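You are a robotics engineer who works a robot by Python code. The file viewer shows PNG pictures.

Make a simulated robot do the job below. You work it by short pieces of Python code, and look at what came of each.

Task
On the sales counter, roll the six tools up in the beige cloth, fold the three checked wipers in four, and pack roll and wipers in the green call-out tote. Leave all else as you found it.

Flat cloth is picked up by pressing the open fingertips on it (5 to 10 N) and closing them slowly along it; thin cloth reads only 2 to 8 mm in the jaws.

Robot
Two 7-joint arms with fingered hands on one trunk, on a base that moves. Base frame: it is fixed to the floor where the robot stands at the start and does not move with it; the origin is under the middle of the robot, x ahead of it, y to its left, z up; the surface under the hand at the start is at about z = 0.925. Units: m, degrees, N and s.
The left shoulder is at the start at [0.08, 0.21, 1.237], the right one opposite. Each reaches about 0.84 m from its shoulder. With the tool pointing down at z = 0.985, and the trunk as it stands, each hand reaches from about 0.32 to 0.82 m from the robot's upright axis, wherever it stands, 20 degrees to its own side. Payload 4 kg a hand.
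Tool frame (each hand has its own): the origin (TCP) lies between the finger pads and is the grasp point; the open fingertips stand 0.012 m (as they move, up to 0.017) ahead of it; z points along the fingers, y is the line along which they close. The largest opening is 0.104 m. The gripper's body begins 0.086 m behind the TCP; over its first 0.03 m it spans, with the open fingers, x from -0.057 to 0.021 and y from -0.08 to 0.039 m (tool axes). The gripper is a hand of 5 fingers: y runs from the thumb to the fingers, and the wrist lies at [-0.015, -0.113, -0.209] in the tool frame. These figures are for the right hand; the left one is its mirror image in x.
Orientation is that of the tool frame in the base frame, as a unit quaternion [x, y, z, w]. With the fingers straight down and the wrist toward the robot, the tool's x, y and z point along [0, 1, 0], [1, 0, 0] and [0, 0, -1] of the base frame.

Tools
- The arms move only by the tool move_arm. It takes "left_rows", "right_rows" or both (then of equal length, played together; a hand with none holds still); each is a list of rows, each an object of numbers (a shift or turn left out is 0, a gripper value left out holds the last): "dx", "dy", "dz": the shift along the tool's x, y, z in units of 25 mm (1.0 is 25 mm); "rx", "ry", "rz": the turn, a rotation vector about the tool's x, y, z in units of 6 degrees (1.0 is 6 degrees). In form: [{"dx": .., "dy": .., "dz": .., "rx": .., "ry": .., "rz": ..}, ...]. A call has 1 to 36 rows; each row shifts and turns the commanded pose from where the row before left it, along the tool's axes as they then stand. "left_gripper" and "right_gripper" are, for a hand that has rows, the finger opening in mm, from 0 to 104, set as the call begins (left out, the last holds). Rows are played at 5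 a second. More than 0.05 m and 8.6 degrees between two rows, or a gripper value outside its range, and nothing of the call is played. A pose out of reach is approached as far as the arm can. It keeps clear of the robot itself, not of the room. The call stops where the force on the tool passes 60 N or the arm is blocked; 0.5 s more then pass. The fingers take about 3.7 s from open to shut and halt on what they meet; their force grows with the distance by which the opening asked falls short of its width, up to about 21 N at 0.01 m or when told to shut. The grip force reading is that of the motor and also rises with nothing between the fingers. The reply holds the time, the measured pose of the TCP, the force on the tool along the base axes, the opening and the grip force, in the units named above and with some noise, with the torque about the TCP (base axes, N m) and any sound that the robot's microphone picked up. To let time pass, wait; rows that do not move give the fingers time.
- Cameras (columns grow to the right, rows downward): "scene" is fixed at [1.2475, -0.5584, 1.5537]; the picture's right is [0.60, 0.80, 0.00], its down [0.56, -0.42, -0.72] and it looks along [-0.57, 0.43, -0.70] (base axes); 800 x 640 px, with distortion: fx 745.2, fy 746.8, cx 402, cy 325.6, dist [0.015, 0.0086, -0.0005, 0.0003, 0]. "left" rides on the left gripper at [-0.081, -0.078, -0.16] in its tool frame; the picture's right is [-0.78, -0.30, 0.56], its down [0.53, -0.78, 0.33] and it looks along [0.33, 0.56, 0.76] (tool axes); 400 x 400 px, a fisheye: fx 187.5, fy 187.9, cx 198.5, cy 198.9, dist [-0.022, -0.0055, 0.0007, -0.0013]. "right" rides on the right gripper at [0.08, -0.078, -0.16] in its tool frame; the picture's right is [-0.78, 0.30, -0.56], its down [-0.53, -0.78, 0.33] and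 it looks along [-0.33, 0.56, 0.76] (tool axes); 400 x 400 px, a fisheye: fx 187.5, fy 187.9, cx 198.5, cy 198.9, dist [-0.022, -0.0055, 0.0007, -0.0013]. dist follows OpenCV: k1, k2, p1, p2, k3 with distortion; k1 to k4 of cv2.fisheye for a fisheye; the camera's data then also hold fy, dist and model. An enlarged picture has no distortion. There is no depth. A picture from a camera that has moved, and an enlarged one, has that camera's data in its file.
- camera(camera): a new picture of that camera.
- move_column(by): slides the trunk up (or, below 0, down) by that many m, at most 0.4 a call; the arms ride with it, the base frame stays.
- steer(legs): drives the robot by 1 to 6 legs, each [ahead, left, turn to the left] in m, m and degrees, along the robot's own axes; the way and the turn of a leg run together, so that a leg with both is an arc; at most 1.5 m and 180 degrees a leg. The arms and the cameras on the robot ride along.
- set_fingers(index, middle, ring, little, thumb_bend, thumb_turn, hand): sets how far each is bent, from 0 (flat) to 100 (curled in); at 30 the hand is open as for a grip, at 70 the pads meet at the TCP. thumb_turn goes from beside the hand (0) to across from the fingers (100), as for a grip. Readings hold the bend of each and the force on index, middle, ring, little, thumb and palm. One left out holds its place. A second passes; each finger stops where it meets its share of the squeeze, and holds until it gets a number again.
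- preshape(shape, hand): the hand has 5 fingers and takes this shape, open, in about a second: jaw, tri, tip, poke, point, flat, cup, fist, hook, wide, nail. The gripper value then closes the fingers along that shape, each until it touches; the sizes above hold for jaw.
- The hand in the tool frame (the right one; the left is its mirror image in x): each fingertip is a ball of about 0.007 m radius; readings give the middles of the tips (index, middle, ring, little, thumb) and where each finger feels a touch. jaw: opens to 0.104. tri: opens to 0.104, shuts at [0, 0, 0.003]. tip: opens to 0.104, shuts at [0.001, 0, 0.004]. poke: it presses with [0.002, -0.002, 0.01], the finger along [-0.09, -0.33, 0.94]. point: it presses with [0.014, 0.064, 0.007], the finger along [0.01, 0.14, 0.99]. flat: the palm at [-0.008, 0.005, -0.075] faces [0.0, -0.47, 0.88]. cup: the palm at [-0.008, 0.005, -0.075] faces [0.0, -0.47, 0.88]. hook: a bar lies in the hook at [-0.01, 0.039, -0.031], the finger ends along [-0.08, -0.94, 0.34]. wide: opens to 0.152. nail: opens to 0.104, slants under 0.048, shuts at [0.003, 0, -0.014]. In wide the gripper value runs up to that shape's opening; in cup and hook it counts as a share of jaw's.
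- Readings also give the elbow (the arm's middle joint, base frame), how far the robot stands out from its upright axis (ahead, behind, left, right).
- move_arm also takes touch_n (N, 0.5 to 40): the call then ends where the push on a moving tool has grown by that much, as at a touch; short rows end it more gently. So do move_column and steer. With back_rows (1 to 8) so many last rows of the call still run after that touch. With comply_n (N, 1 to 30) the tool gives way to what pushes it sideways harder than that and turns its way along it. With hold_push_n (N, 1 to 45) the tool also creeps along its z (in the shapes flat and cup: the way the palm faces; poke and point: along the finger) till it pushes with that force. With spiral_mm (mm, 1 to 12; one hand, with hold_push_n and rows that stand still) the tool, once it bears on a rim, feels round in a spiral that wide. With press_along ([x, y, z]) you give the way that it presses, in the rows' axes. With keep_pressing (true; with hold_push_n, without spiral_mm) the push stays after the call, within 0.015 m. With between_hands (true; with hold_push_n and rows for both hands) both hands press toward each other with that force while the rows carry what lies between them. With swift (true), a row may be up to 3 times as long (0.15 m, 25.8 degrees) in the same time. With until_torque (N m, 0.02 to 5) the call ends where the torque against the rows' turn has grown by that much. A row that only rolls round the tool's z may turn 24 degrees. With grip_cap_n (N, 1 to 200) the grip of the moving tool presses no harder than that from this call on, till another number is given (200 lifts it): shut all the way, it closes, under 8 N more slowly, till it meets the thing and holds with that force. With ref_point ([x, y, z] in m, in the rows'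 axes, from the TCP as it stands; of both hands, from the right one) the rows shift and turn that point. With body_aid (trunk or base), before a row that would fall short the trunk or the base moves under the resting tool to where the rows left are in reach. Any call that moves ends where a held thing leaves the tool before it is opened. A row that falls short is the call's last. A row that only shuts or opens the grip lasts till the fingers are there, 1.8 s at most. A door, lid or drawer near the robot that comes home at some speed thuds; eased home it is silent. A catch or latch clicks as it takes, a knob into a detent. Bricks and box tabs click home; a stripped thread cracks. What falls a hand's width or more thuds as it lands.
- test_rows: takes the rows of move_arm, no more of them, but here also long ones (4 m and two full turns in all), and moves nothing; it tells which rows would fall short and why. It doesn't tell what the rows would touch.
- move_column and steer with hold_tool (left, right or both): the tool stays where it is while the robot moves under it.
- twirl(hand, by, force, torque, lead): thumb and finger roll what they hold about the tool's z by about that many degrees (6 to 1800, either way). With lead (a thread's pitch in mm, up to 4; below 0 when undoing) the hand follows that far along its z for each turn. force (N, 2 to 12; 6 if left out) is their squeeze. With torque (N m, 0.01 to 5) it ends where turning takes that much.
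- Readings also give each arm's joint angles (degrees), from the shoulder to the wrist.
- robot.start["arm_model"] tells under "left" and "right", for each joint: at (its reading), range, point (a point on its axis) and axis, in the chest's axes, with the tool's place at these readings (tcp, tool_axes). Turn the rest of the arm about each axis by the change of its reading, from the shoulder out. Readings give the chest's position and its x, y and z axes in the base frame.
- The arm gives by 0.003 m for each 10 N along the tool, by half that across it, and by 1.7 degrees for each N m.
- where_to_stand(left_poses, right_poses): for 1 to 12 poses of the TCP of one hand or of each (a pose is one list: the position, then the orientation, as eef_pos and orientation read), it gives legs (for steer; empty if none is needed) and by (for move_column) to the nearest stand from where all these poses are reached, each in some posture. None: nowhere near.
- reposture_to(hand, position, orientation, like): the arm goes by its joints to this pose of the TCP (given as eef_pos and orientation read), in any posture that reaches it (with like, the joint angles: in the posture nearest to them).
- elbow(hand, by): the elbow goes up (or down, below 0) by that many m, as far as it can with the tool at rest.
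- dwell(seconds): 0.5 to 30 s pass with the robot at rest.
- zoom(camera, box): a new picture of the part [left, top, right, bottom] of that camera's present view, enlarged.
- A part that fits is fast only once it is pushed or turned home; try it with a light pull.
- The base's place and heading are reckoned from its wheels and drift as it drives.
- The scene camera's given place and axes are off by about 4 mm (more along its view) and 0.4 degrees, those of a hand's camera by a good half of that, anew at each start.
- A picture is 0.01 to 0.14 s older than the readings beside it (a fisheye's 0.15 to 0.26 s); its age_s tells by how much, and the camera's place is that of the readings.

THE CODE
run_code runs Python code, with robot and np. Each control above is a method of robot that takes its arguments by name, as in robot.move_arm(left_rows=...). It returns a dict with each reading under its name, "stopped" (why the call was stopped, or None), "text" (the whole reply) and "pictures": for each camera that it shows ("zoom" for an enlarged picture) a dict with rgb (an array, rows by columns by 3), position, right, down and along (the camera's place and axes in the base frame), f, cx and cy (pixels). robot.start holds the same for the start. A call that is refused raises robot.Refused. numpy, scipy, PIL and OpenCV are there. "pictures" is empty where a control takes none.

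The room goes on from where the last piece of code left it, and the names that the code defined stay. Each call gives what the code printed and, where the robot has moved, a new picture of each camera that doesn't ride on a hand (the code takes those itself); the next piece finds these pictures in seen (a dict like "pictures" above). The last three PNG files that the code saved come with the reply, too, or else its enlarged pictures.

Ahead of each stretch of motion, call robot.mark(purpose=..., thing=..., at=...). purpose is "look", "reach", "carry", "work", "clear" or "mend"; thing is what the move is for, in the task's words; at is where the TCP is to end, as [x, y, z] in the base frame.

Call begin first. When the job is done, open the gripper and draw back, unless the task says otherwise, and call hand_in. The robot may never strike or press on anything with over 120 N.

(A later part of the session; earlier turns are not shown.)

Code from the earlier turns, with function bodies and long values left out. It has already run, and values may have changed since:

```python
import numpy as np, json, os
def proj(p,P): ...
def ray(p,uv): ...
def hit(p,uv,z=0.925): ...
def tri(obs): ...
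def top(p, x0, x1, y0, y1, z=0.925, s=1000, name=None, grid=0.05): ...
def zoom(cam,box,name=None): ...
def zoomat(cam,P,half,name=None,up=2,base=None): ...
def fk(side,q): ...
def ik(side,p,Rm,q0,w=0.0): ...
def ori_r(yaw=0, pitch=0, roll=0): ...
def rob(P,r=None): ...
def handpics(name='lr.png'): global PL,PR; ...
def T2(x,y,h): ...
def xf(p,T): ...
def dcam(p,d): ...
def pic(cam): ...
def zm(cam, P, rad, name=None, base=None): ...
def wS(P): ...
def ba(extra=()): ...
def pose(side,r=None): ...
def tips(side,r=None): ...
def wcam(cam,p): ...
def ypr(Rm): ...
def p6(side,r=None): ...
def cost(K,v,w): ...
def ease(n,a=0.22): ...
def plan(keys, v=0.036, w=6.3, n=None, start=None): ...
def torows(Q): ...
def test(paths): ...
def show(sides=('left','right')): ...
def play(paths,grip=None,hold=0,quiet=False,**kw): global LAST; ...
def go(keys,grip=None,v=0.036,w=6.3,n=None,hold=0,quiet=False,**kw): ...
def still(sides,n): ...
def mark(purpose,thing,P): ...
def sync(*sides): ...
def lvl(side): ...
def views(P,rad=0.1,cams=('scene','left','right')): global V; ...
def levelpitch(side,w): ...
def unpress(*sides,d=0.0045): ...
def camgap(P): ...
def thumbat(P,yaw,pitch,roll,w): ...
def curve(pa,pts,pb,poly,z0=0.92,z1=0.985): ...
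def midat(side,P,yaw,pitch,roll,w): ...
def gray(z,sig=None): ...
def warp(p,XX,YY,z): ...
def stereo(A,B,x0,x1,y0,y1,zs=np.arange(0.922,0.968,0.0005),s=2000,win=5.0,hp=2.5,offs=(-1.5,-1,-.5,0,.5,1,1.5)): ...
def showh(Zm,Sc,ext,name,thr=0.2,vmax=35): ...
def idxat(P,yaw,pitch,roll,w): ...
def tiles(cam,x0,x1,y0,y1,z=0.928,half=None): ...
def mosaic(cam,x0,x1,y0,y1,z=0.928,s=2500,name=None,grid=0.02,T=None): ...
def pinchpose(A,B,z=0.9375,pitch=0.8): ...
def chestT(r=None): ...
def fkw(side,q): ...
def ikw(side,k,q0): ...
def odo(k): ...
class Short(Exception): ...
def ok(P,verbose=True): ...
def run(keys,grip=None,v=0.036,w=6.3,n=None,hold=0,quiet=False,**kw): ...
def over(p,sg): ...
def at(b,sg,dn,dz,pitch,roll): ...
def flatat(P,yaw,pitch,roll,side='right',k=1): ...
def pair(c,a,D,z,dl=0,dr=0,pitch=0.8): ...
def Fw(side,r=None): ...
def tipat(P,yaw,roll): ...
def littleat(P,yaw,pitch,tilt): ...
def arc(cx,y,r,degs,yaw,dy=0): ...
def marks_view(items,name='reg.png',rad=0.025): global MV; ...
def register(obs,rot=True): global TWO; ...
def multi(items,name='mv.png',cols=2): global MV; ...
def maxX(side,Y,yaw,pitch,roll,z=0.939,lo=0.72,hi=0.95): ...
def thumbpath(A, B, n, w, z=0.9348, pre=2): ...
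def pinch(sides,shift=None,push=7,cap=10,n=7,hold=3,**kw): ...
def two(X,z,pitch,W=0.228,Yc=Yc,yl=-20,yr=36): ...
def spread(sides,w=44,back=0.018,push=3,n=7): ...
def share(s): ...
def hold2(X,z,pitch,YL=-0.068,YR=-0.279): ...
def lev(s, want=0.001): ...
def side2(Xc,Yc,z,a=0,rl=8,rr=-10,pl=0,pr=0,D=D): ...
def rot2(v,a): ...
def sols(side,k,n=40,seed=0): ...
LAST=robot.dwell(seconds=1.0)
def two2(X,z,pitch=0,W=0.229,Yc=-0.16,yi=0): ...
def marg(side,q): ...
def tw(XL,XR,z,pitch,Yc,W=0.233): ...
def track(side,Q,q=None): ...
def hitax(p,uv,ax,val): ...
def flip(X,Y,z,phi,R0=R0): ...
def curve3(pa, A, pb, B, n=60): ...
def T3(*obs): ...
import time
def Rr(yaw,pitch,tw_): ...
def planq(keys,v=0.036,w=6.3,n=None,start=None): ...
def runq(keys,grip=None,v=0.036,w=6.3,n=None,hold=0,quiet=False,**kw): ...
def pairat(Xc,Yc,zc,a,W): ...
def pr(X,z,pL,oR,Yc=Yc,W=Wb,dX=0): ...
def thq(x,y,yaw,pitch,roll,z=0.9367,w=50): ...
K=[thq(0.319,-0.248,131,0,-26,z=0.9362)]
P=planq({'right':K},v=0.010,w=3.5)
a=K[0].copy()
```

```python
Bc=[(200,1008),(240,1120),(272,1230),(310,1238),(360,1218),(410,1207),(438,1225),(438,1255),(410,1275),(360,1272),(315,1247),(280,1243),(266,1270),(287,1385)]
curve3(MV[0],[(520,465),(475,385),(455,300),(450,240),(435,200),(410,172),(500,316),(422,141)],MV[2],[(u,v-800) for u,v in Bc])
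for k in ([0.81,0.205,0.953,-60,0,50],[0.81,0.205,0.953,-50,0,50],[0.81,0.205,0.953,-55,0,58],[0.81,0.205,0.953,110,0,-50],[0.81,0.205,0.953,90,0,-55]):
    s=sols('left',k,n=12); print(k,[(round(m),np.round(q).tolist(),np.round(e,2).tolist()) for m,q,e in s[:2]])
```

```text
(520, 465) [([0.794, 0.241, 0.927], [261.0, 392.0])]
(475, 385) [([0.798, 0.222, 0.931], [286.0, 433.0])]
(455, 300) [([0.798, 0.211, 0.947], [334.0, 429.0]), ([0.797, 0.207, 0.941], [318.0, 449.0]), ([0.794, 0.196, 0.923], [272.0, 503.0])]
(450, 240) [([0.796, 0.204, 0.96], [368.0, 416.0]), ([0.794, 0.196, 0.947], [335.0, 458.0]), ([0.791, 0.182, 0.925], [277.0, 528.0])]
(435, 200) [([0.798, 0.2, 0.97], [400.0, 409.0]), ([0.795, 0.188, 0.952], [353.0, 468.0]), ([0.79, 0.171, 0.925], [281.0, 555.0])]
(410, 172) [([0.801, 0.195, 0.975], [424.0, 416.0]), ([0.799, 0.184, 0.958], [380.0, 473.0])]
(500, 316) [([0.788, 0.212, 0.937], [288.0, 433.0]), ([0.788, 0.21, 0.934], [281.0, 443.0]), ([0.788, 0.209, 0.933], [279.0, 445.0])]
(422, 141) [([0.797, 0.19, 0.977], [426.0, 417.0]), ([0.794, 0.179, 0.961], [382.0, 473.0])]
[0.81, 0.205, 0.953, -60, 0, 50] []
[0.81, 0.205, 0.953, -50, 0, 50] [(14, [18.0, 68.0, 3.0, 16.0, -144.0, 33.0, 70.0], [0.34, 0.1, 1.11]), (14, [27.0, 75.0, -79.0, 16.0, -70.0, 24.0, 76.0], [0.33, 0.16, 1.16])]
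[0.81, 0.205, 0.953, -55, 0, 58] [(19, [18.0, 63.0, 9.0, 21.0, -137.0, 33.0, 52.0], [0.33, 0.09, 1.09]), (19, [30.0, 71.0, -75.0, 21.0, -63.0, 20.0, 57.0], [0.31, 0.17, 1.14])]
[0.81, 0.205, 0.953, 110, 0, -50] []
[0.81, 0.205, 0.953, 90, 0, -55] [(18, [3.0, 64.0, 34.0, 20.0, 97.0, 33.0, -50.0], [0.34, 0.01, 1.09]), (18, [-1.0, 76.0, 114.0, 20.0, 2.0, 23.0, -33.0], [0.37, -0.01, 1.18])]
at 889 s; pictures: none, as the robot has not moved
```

```python
G=np.array([0.809,0.208,0.958,-45,0,52]); zt=ori_r(*G[3:])[:,2]
pre=G.copy(); pre[:3]-=0.04*zt
KL=[[0.64,0.16,1.045,-36,3,24],[0.735,0.155,1.015,-43,0,47],pre]
KR=[[0.45,-0.22,1.08,40,2,18],[0.47,-0.22,1.11,5,0,42],[0.48,-0.22,1.12,-22,0,60]]
P=planq({'left':KL+[G],'right':KR+[KR[-1]]}); print(ok(P),camgap(P).min())
track('right',P['right'][::4]);
mark('reach','black checked wiper',G)
runq({'left':KL,'right':KR},grip={'left':43,'right':29},w=7,hold=1)
multi([('scene',(0.81,0.21,0.955),0.07),('left',(0.81,0.21,0.955),0.07)])
for c in MV: print(proj(c,[[0.80,0.195,0.975],G[:3]]))
```

```text
True 0.383
[ 0.42 -0.22  1.05 70.    2.    0.  ] e 0.0 q [   9.   42.  -27.  108.   52. -107.  -21.] elb [ 0.26 -0.45  1.01] wr [ 0.39 -0.34  1.26]
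[ 0.433 -0.22   1.062 58.811  2.292  6.484] e 0.0 q [   8.   44.  -24.  106.   50. -107.  -10.] elb [ 0.27 -0.44  1.01] wr [ 0.4  -0.34  1.26]
[ 0.451 -0.22   1.082 38.124  1.892 19.223] e 0.0 q [   6.   44.  -19.  105.   47. -106.   10.] elb [ 0.27 -0.44  1.01] wr [ 0.41 -0.36  1.27]
[ 0.464 -0.22   1.101 17.576  0.85  33.242] e 0.0 q [   5.   41.  -13.  109.   42. -103.   29.] elb [ 0.26 -0.43  1.  ] wr [ 0.39 -0.38  1.27]
[ 0.474 -0.22   1.114 -3.528  0.116 47.748] e 0.0 q [  2.  32. -10. 118.  32. -94.  48.] elb [ 0.22 -0.42  0.98] wr [ 0.35 -0.38  1.24]
[  0.48   -0.22    1.12  -21.983   0.001  59.989] e 0.0 q [ -4.  20. -11. 127.  13. -80.  67.] elb [ 0.16 -0.41  0.95] wr [ 0.3  -0.35  1.21]
left [  0.7863   0.1886   0.9838 -44.9084  -0.5412  52.2243] err mm [-0.4  2.9  1.2] F [0.1, 1.3, 1.8] open 0.0429 grip 0.1 ff [0.0, 0.0, 0.0, 0.1, 0.1, 0.1] elbow [0.296 0.195 1.144] q [36.8, 72.2, -76.5, 41.7, 57.0, -25.4, -52.6]
right [  0.4801  -0.2211   1.121  -22.3477  -0.3069  60.3909] err mm [ 0.1 -1.1  1. ] F [0.1, 0.5, -0.8] open 0.0271 grip 0.1 ff [0.0, 0.0, 0.0, 0.0, 0.1, 0.0] elbow [ 0.162 -0.41   0.951] q [-3.6, 19.9, -12.0, 127.3, 12.9, -80.0, 68.1]
  | left joints allow a turn about the tool's z of: [40.0, -110.0]
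  | right joints allow a turn about the tool's z of: [40.0, -240.0]
[[418.3256 195.0939]
 [400.8185 302.6461]]
[[273.4274 327.2366]
 [352.5793 351.5858]]
at 893 s; pictures: scene, mv.png
```

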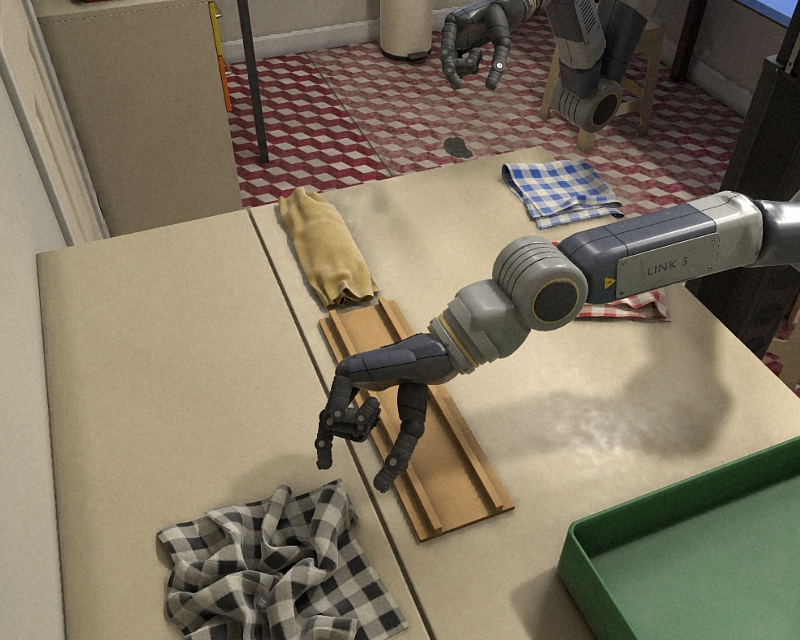

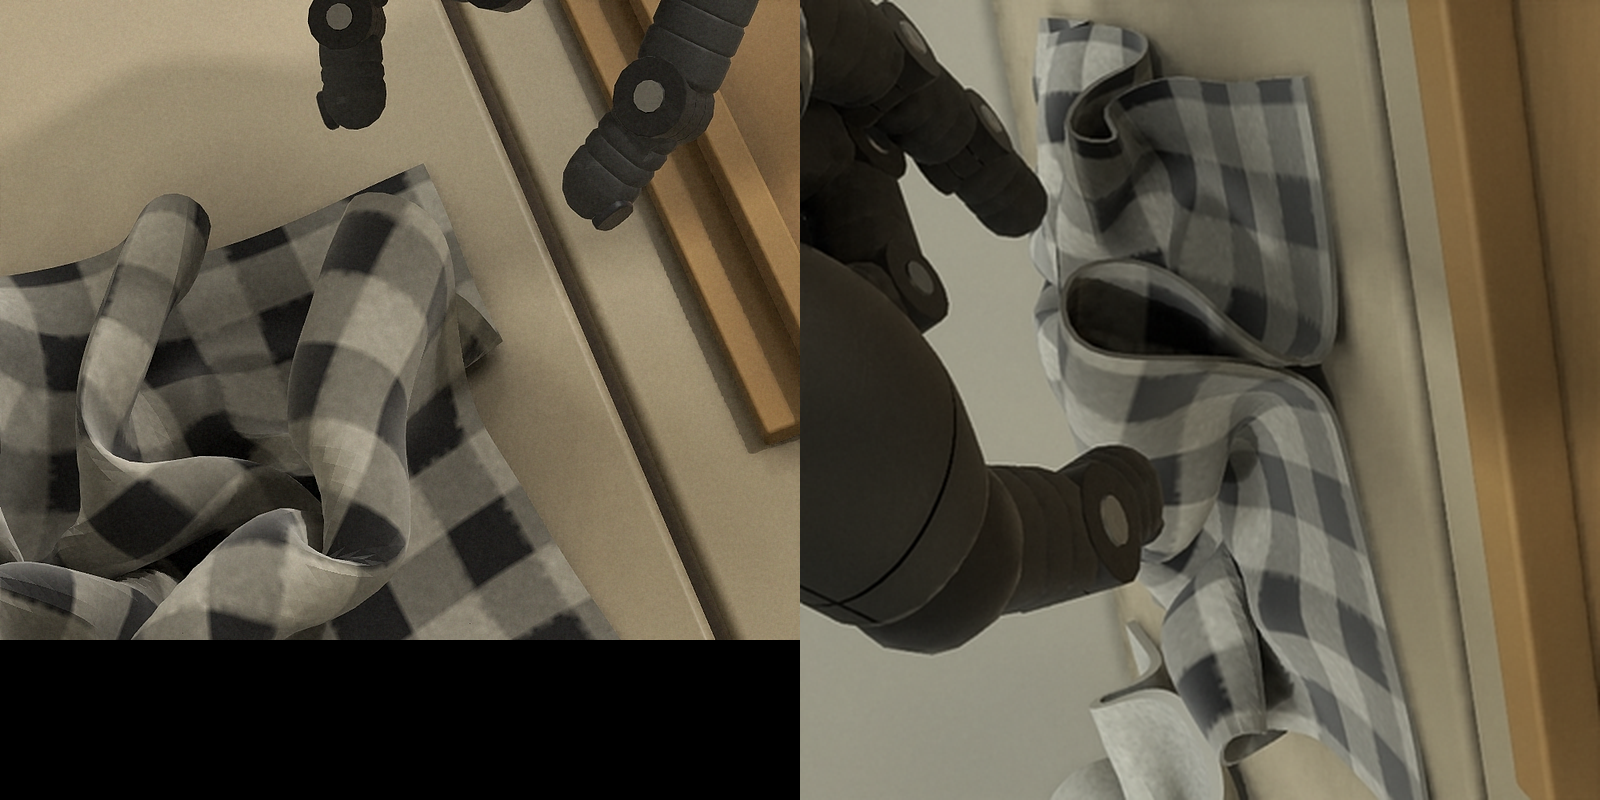

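```python
G=np.array([0.809,0.203,0.960,-45,0,52])
runq({'left':[G]},v=0.014,quiet=True)
play(still(['left'],10),grip={'left':0},grip_cap_n=10)
mark('carry','black checked wiper',[0.585,-0.10,1.325])
runq({'left':[[0.805,0.20,1.0,-45,0,52],[0.795,0.19,1.05,-46,0,52]]},v=0.02)
multi([('scene',(0.83,0.22,0.97),0.13),('left',(0.80,0.22,0.99),0.12)])
```

```text
left [  0.8086   0.2049   0.9612 -44.9084  -0.5412  52.2243] err mm [-0.4  1.9  1.2] F [-0.6, 3.1, -0.8] open 0.0 grip 9.8 ff [0.0, 0.0, 0.0, 0.1, 0.1, 0.0] elbow [0.317 0.164 1.141] q [29.3, 72.0, -71.1, 25.2, 73.8, -21.2, -75.0]
  | left joints allow a turn about the tool's z of: [20.0, 0.0]
left [  0.7949   0.1914   1.0505 -45.8308  -0.5341  52.2196] err mm [-0.1  1.4  0.5] F [0.3, 0.6, -0.2] open 0.0 grip 9.5 ff [0.0, 0.0, 0.0, 0.0, 0.0, 0.0] elbow [0.303 0.201 1.181] q [36.8, 79.4, -75.8, 42.1, 64.7, -31.3, -56.6]
  | left joints allow a turn about the tool's z of: [40.0, -120.0]
at 902 s; pictures: scene, mv.png
```

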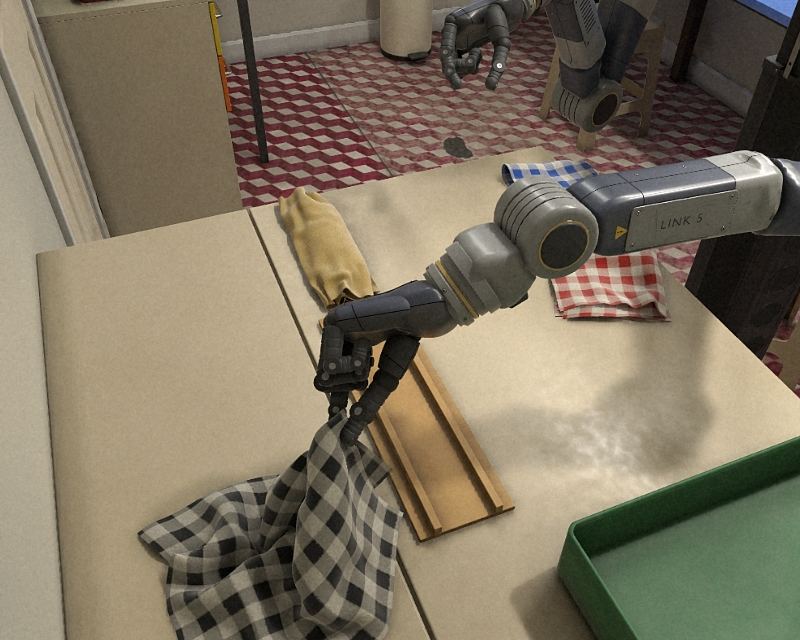

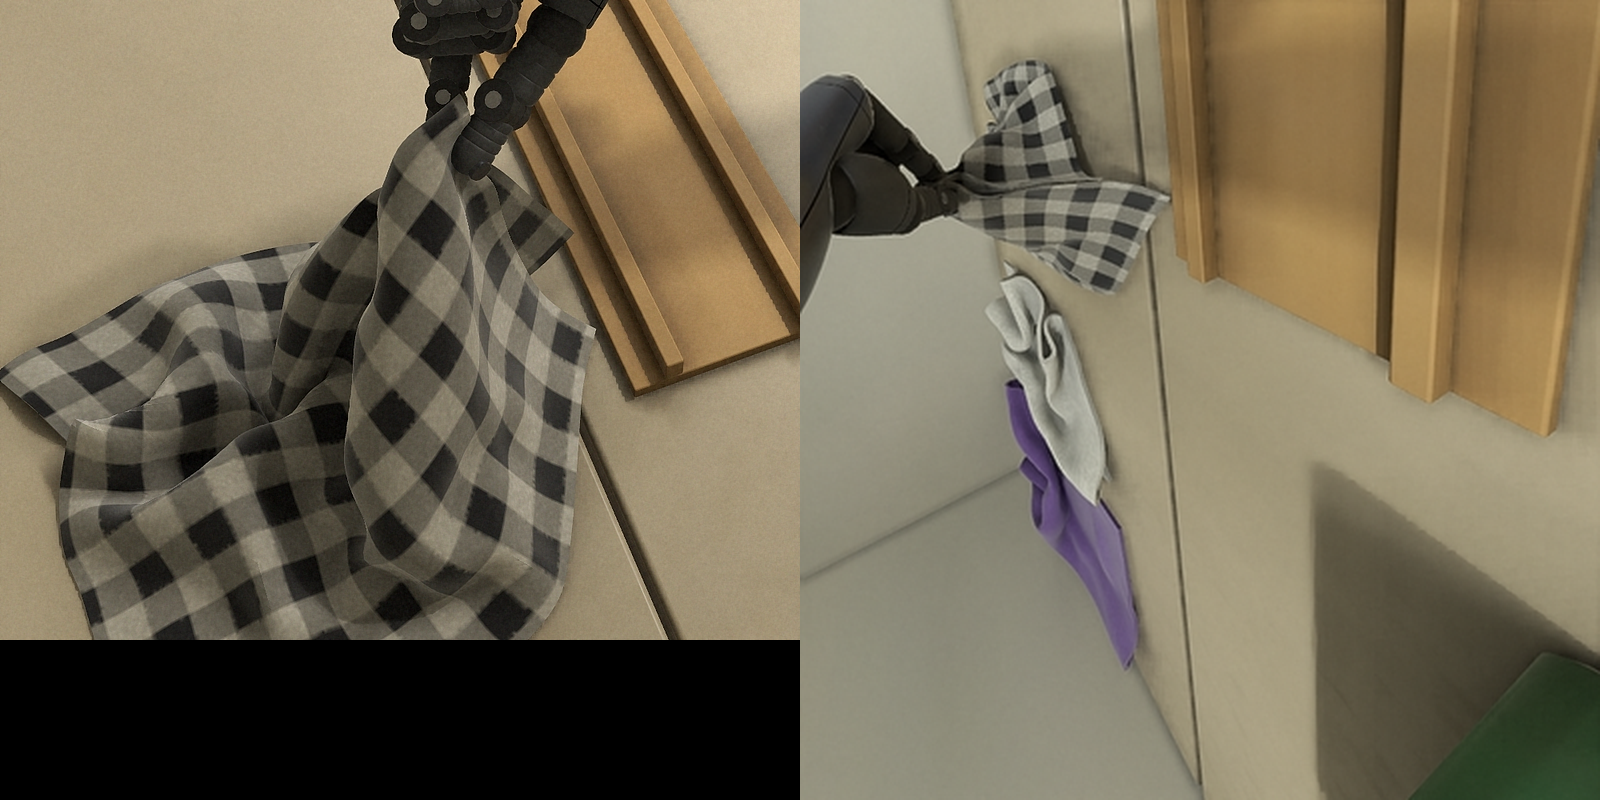

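```python
KL=[[0.775,0.17,1.16,-46,0,53],[0.735,0.12,1.27,-44,0,54],[0.66,0.02,1.32,-40,0,52],[0.59,-0.08,1.325,-35,0,50]]
P=planq({'left':KL},v=0.03); print(ok(P)); track('left',P['left'][-1:])
runq({'left':KL},v=0.03,hold=4)
time.sleep(3.7)
multi([('scene',(0.59,-0.08,1.12),0.14),('left',(0.59,-0.08,1.10),0.10),('right',(0.59,-0.08,1.10),0.13)])
```

```text
True
[  0.59   -0.08    1.325 -35.     -0.     50.   ] e 0.0 q [ 21. 115. -69.  81.  55. -94.   2.] elb [0.33 0.13 1.36] wr [ 0.41 -0.14  1.47]
left [  0.5906  -0.0811   1.3237 -34.8722  -0.462   50.3679] err mm [ 0.6 -1.1 -1.3] F [0.1, 0.6, -1.4] open 0.0 grip 10.4 ff [0.1, 0.0, 0.1, 0.1, 0.0, 0.0] elbow [0.339 0.122 1.343] q [19.8, 111.4, -64.7, 81.5, 50.5, -97.3, -0.5]
  | left joints allow a turn about the tool's z of: [0.0, -60.0]
at 909 s; pictures: scene, mv.png
```

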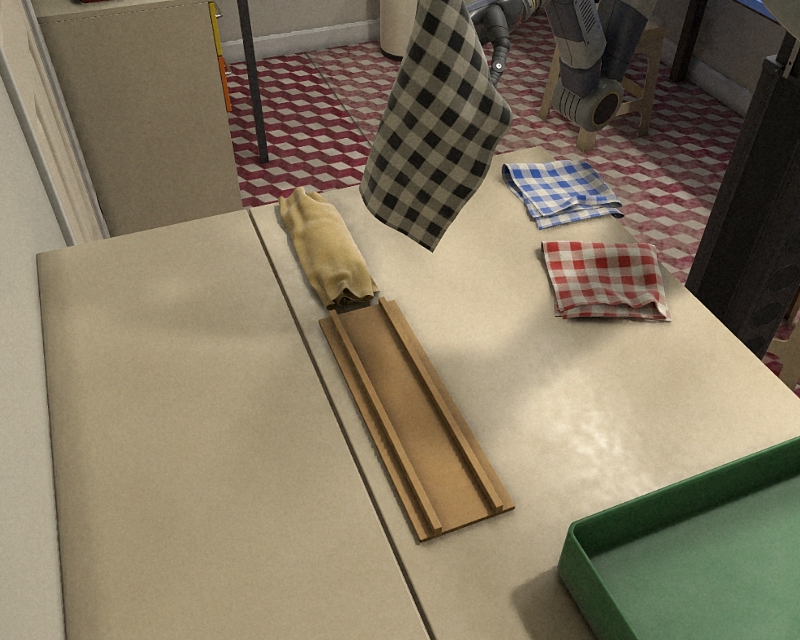

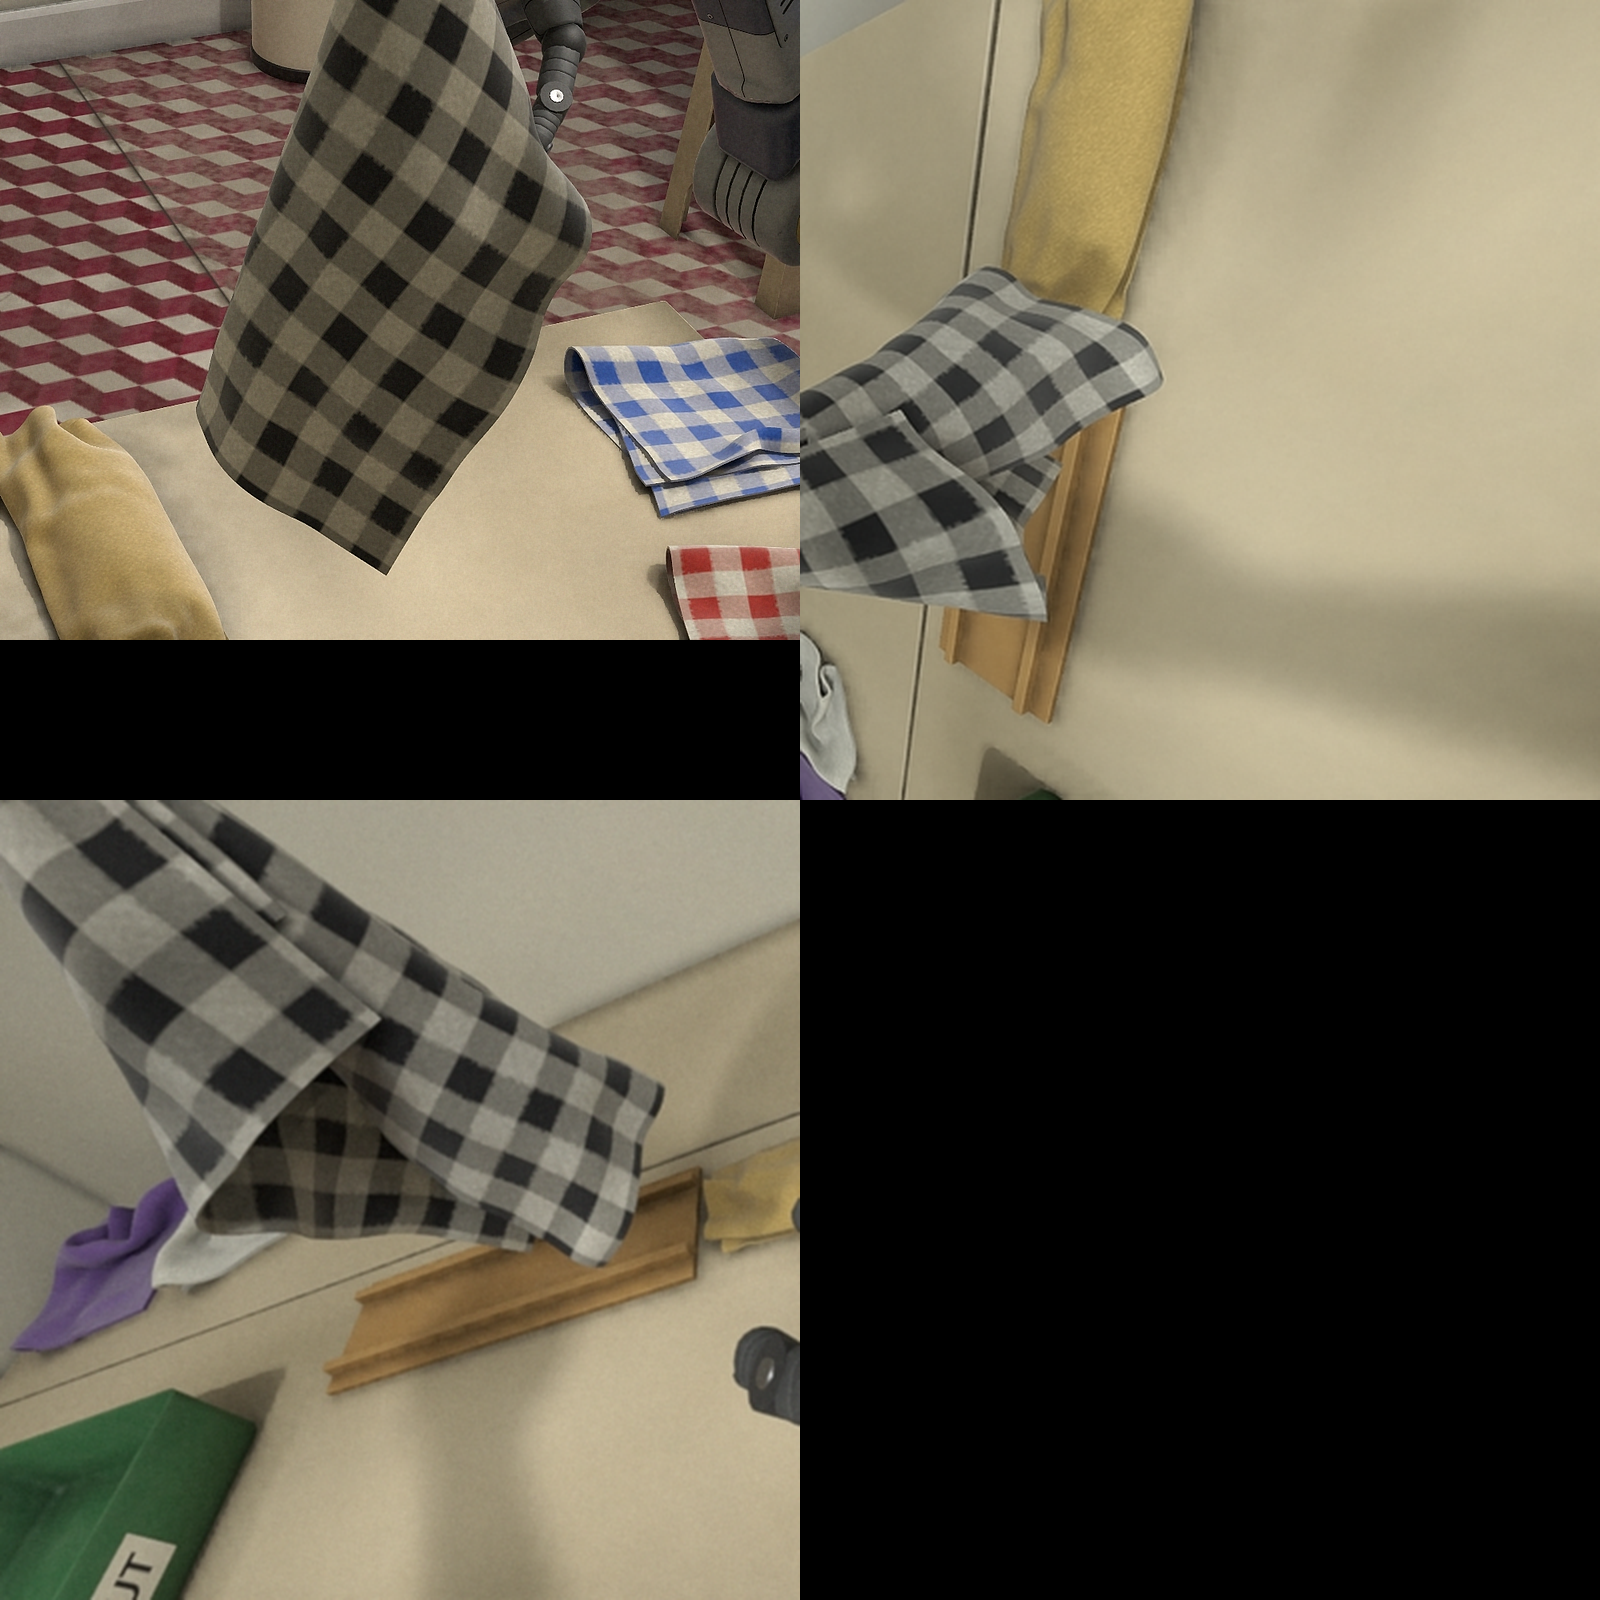

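```python
print('A',T3((903,411),(382,1020)))
Lc=[(0,445),(50,430),(103,411)]
curve3(MV[2],[(330,182),(270,135),(200,75)],MV[1],Lc)
print('A bottom edge')
curve3(MV[2],[(340,255),(290,300),(240,345),(205,400)],MV[1],[(103,411),(125,445),(190,490),(222,535),(240,590),(247,621)])
print('C',T3((387,574),(1060,463),(530,1248)))
print('C side'); curve3(MV[0],[(420,520),(460,455),(500,405),(545,310),(590,240)],MV[2],[(530,448),(470,442),(400,437),(330,434),(250,440),(200,420)])
print('C bottom'); curve3(MV[0],[(340,545),(300,520),(250,492)],MV[1],[(260,463),(235,450)])
print('other sheet low',T3((1160,385),(600,1266)), T3((990,268),(660,1085)))
```

```text
A (array([ 0.5834, -0.1026,  1.1881]), array([0.6, 0.6]))
(330, 182) [([0.584, -0.1, 1.206], [63.0, 425.0])]
(270, 135) [([0.58, -0.101, 1.227], [27.0, 437.0])]
(200, 75) [([0.57, -0.107, 1.248], [0.0, 445.0])]
A bottom edge
(340, 255) [([0.571, -0.091, 1.189], [126.0, 446.0])]
(290, 300) [([0.548, -0.087, 1.192], [177.0, 481.0])]
(240, 345) [([0.533, -0.076, 1.192], [217.0, 528.0])]
(205, 400) [([0.528, -0.051, 1.182], [240.0, 589.0])]
C (array([ 0.6171, -0.0277,  1.0295]), array([2. , 0.8, 1.2]))
C side
(420, 520) [([0.605, -0.019, 1.061], [470.0, 442.0])]
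(460, 455) [([0.588, -0.02, 1.089], [417.0, 438.0])]
(500, 405) [([0.575, -0.013, 1.115], [350.0, 435.0])]
(545, 310) [([0.548, -0.031, 1.143], [297.0, 436.0])]
(590, 240) [([0.534, -0.03, 1.172], [200.0, 420.0])]
C bottom
(340, 545) [([0.629, -0.038, 1.039], [235.0, 450.0])]
(300, 520) [([0.635, -0.044, 1.045], [235.0, 450.0])]
(250, 492) [([0.643, -0.052, 1.052], [235.0, 450.0])]
other sheet low (array([ 0.5803, -0.0858,  1.0388]), array([1., 1.])) (array([ 0.6309, -0.1453,  1.0888]), array([1.2, 1.2]))
at 909 s; pictures: none, as the robot has not moved
```

```python
Rp=[(340,915),(425,975),(385,1045),(500,1020),(470,1078),(565,1055),(450,1145),(548,1112),(520,1170)]
Lp=[(820,405),(878,385),(925,355),(933,398),(930,432),(950,328),(1000,335),(990,375),(975,440),(1040,385),(1060,315),(1085,352),(1025,415)]
for r in Rp:
    c=[(T3(l,r)[1][0],l,T3(l,r)[0].tolist()) for l in Lp]; c.sort(key=lambda t:t[0]); print(r,c[:2])
q0=np.array(LAST['left_joint angles'])
for k in ([0.60,-0.06,1.30,-110,0,50],[0.60,-0.06,1.30,-130,0,50],[0.55,0.0,1.325,10,0,50],[0.52,0.03,1.325,25,0,45]):
    P=planq({'left':[k]}); q=q0
    for x in P['left']: q,e=ikw('left',x,q)
    print(k,ok(P,False),np.round(q),round(e,2))
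```

```text
(340, 915) [(np.float64(2.1), (820, 405), [0.5966, -0.1092, 1.2183]), (np.float64(4.9), (950, 328), [0.538, -0.1508, 1.2298])]
(425, 975) [(np.float64(0.7), (820, 405), [0.6424, -0.0866, 1.176]), (np.float64(3.4), (950, 328), [0.559, -0.1429, 1.2022])]
(385, 1045) [(np.float64(0.3), (1060, 315), [0.5243, -0.1483, 1.2046]), (np.float64(1.2), (990, 375), [0.548, -0.1261, 1.1942])]
(500, 1020) [(np.float64(2.7), (950, 328), [0.5851, -0.1343, 1.169]), (np.float64(3.0), (820, 405), [0.7084, -0.0559, 1.1166])]
(470, 1078) [(np.float64(0.3), (933, 398), [0.607, -0.0928, 1.1436]), (np.float64(1.4), (1060, 315), [0.5425, -0.1432, 1.1766])]
(565, 1055) [(np.float64(2.6), (950, 328), [0.6175, -0.1242, 1.1286]), (np.float64(3.2), (878, 385), [0.7032, -0.0688, 1.0802])]
(450, 1145) [(np.float64(0.1), (1025, 415), [0.5683, -0.095, 1.142]), (np.float64(1.7), (975, 440), [0.5973, -0.0694, 1.1246])]
(548, 1112) [(np.float64(0.5), (933, 398), [0.6614, -0.0672, 1.0783]), (np.float64(1.6), (1000, 335), [0.5937, -0.1201, 1.1242])]
(520, 1170) [(np.float64(0.0), (975, 440), [0.6434, -0.0417, 1.0631]), (np.float64(1.5), (1085, 352), [0.5595, -0.1185, 1.1276])]
[0.6, -0.06, 1.3, -110, 0, 50] True [ 34.  89. -37.  69.  98. -87. -90.] 0.0
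[0.6, -0.06, 1.3, -130, 0, 50] True [  28.   93.  -34.   48.  107. -102. -113.] 0.0
[0.55, 0.0, 1.325, 10, 0, 50] True [  15.  123.  -88.   67.   58. -114.   25.] 12.18
[0.52, 0.03, 1.325, 25, 0, 45] True [  23.  123.  -86.   69.   63. -114.   35.] 48.18
at 909 s; pictures: scene
```

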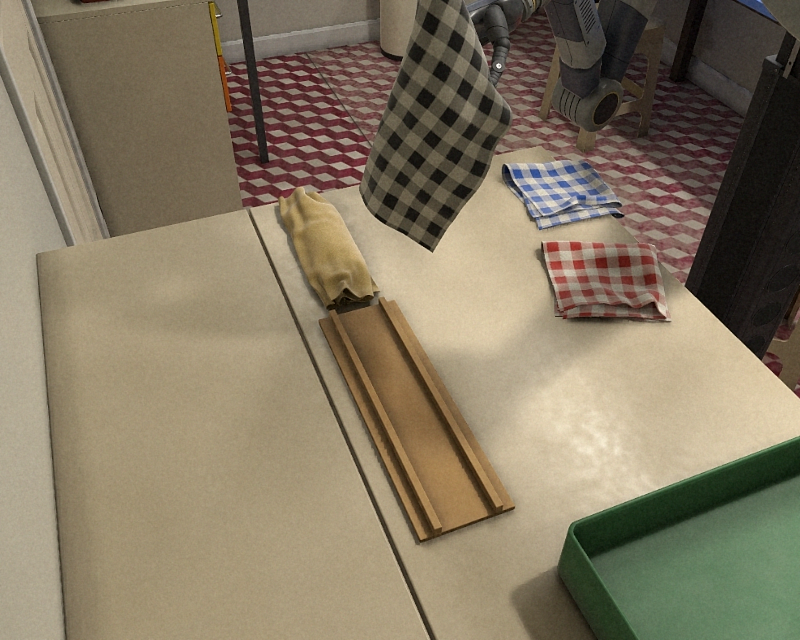

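```python
k=[0.605,-0.06,1.29,-25,3,-8]
P=planq({'left':[k]},w=5); print(ok(P)); track('left',P['left'][-1:])
mark('work','black checked wiper',k)
runq({'left':[k]},w=5,hold=5)
time.sleep(3.7)
multi([('scene',(0.59,-0.08,1.14),0.14),('left',(0.59,-0.08,1.16),0.10),('right',(0.59,-0.08,1.14),0.13)])
```

```text
True
[  0.605  -0.06    1.29  -25.      3.     -8.   ] e 0.0 q [ 25.  98. -41.  61.  72. -95.   9.] elb [0.34 0.15 1.27] wr [0.51 0.03 1.49]
left [  0.6056  -0.0611   1.2892 -25.0248   2.661   -7.5776] err mm [ 0.6 -1.1 -0.8] F [-1.2, 0.1, 0.6] open 0.0 grip 10.0 ff [0.1, 0.1, 0.1, 0.0, 0.0, 0.0] elbow [0.346 0.146 1.266] q [24.9, 97.9, -39.9, 61.0, 71.1, -96.6, 9.1]
  | left joints allow a turn about the tool's z of: [60.0, -70.0]
at 914 s; pictures: scene, mv.png
```

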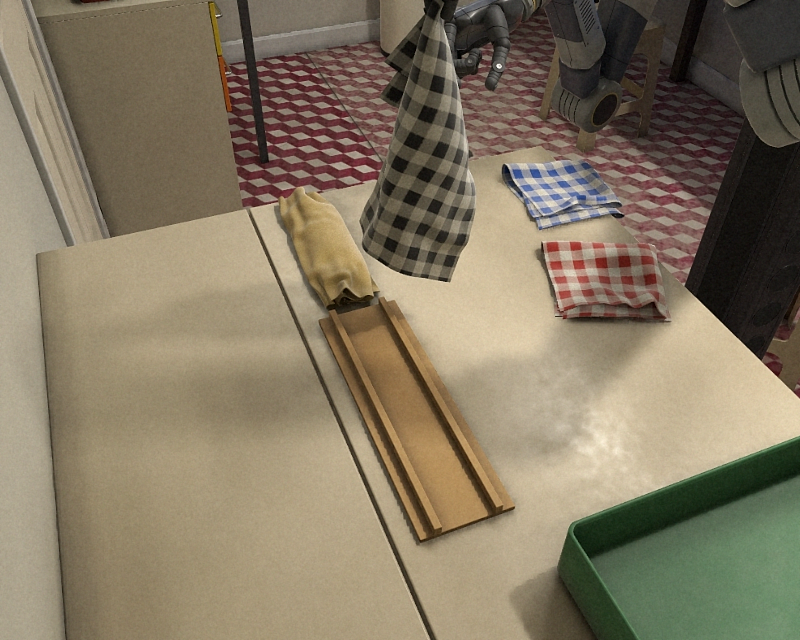

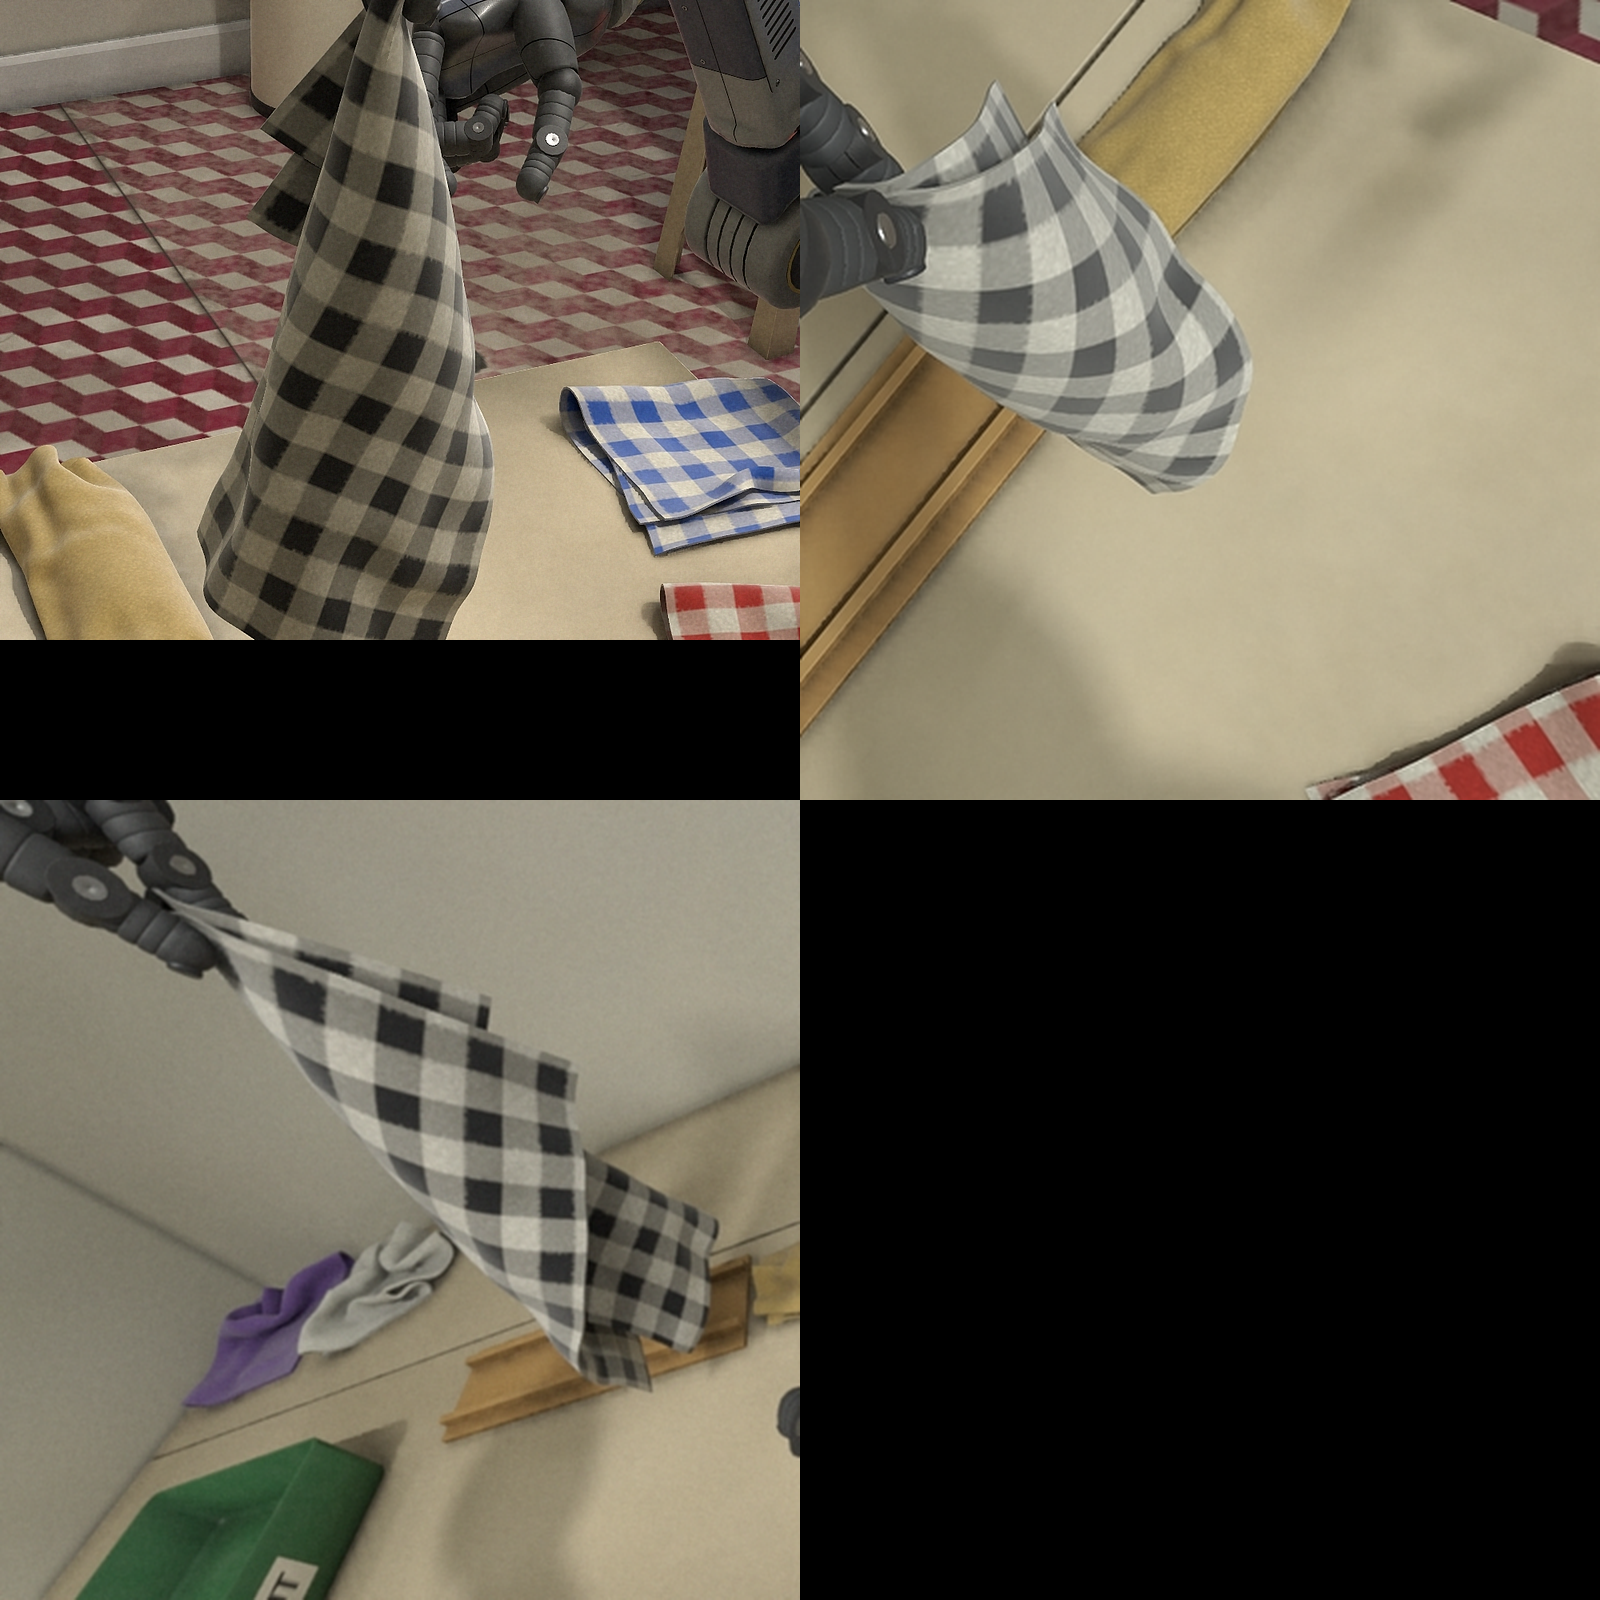

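```python
print('A',T3((249,215),(1056,102),(573,1062)))
print('B',T3((262,128),(995,80),(490,997)))
print('A top edge'); curve3(MV[2],[(530,252),(480,230),(400,200),(300,160)],MV[1],[(256,102),(238,130),(210,158),(170,180),(110,190),(40,185)])
print('A side edge'); curve3(MV[2],[(578,300),(585,360),(587,430),(585,500),(580,565)],MV[1],[(256,102),(275,145),(320,185),(370,240),(420,300),(452,360),(440,430),(420,475)])
print('B top edge'); curve3(MV[2],[(440,185),(380,165),(300,138)],MV[1],[(195,80),(180,115),(150,143),(100,172)])
curve3(MV[0],[(295,245)],MV[2],[(573,262),(578,300),(585,360)])
curve3(MV[0],[(322,166)],MV[2],[(490,197),(490,230)])
```

```text
A (array([ 0.6426, -0.1209,  1.1786]), array([1.4, 1. , 1.4]))
B (array([ 0.6412, -0.11  ,  1.2199]), array([1. , 0.3, 0.7]))
A top edge
(530, 252) [([0.633, -0.113, 1.195], [246.0, 118.0])]
(480, 230) [([0.622, -0.108, 1.215], [242.0, 124.0])]
(400, 200) [([0.61, -0.099, 1.239], [227.0, 141.0])]
(300, 160) [([0.598, -0.09, 1.265], [206.0, 160.0])]
A side edge
(578, 300) [([0.632, -0.115, 1.166], [275.0, 144.0])]
(585, 360) [([0.606, -0.113, 1.149], [342.0, 209.0])]
(587, 430) [([0.578, -0.107, 1.131], [410.0, 288.0])]
(585, 500) [([0.556, -0.094, 1.109], [450.0, 373.0])]
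(580, 565) [([0.549, -0.063, 1.074], [424.0, 466.0])]
B top edge
(440, 185) [([0.631, -0.103, 1.234], [188.0, 97.0])]
(380, 165) [([0.62, -0.097, 1.251], [181.0, 113.0])]
(300, 138) [([0.61, -0.088, 1.269], [159.0, 134.0])]
(295, 245) [([0.624, -0.116, 1.163], [580.0, 315.0])]
(322, 166) [([0.621, -0.106, 1.208], [490.0, 230.0])]
at 914 s; pictures: none, as the robot has not moved
```

```python
kL=[0.55,-0.06,1.27,-60,3,-8]
G=np.array([0.531,-0.1085,1.164,35,-8,62]); zt=ori_r(*G[3:])[:,2]; pre=G.copy(); pre[:3]-=0.06*zt
KR=[[0.52,-0.215,1.16,8,-4,61],pre]; KL=[[0.575,-0.06,1.28,-44,3,-8],kL]
P=planq({'left':KL,'right':KR},v=0.024,w=5); print(ok(P),camgap(P).min()); track('right',P['right'][-1:]); track('left',P['left'][-1:])
print(ok(planq({'right':KR+[G]})))
assert ok(P)
mark('reach','black checked wiper',G)
play(P,grip={'right':24},hold=5)
time.sleep(3.7)
multi([('scene',(0.535,-0.11,1.17),0.07),('left',(0.535,-0.11,1.17),0.06),('right',(0.535,-0.11,1.17),0.06)])
```

```text
True 0.294
[ 0.565 -0.15   1.192 35.    -8.    62.   ] e 0.03 q [  -7.   69.    5.   54.   59. -100.   20.] elb [ 0.35 -0.37  1.11] wr [ 0.59 -0.36  1.29]
[  0.55  -0.06   1.27 -60.     3.    -8.  ] e 0.0 q [  25.   93.  -33.   58.   86. -107.  -21.] elb [0.35 0.15 1.24] wr [0.53 0.07 1.47]
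True
left [  0.551   -0.0608   1.269  -59.9818   2.3824  -8.1595] err mm [ 1.  -0.8 -1. ] F [0.6, -2.3, -0.1] open 0.0 grip 10.4 ff [0.0, 0.0, 0.0, 0.1, 0.0, 0.0] elbow [0.346 0.148 1.242] q [25.5, 93.6, -34.2, 58.6, 87.1, -106.5, -20.3]
right [ 0.5658 -0.1525  1.1925 34.5994 -7.9099 62.4577] err mm [ 1.2 -2.8  0.6] F [0.3, 0.6, -0.2] open 0.0224 grip 0.1 ff [0.0, 0.0, 0.0, 0.0, 0.0, 0.0] elbow [ 0.35  -0.402  1.111] q [-2.2, 68.4, -5.5, 55.1, 68.3, -96.2, 23.3]
  | left joints allow a turn about the tool's z of: [40.0, -90.0]
  | right joints allow a turn about the tool's z of: [80.0, -60.0]
at 919 s; pictures: scene, mv.png
```

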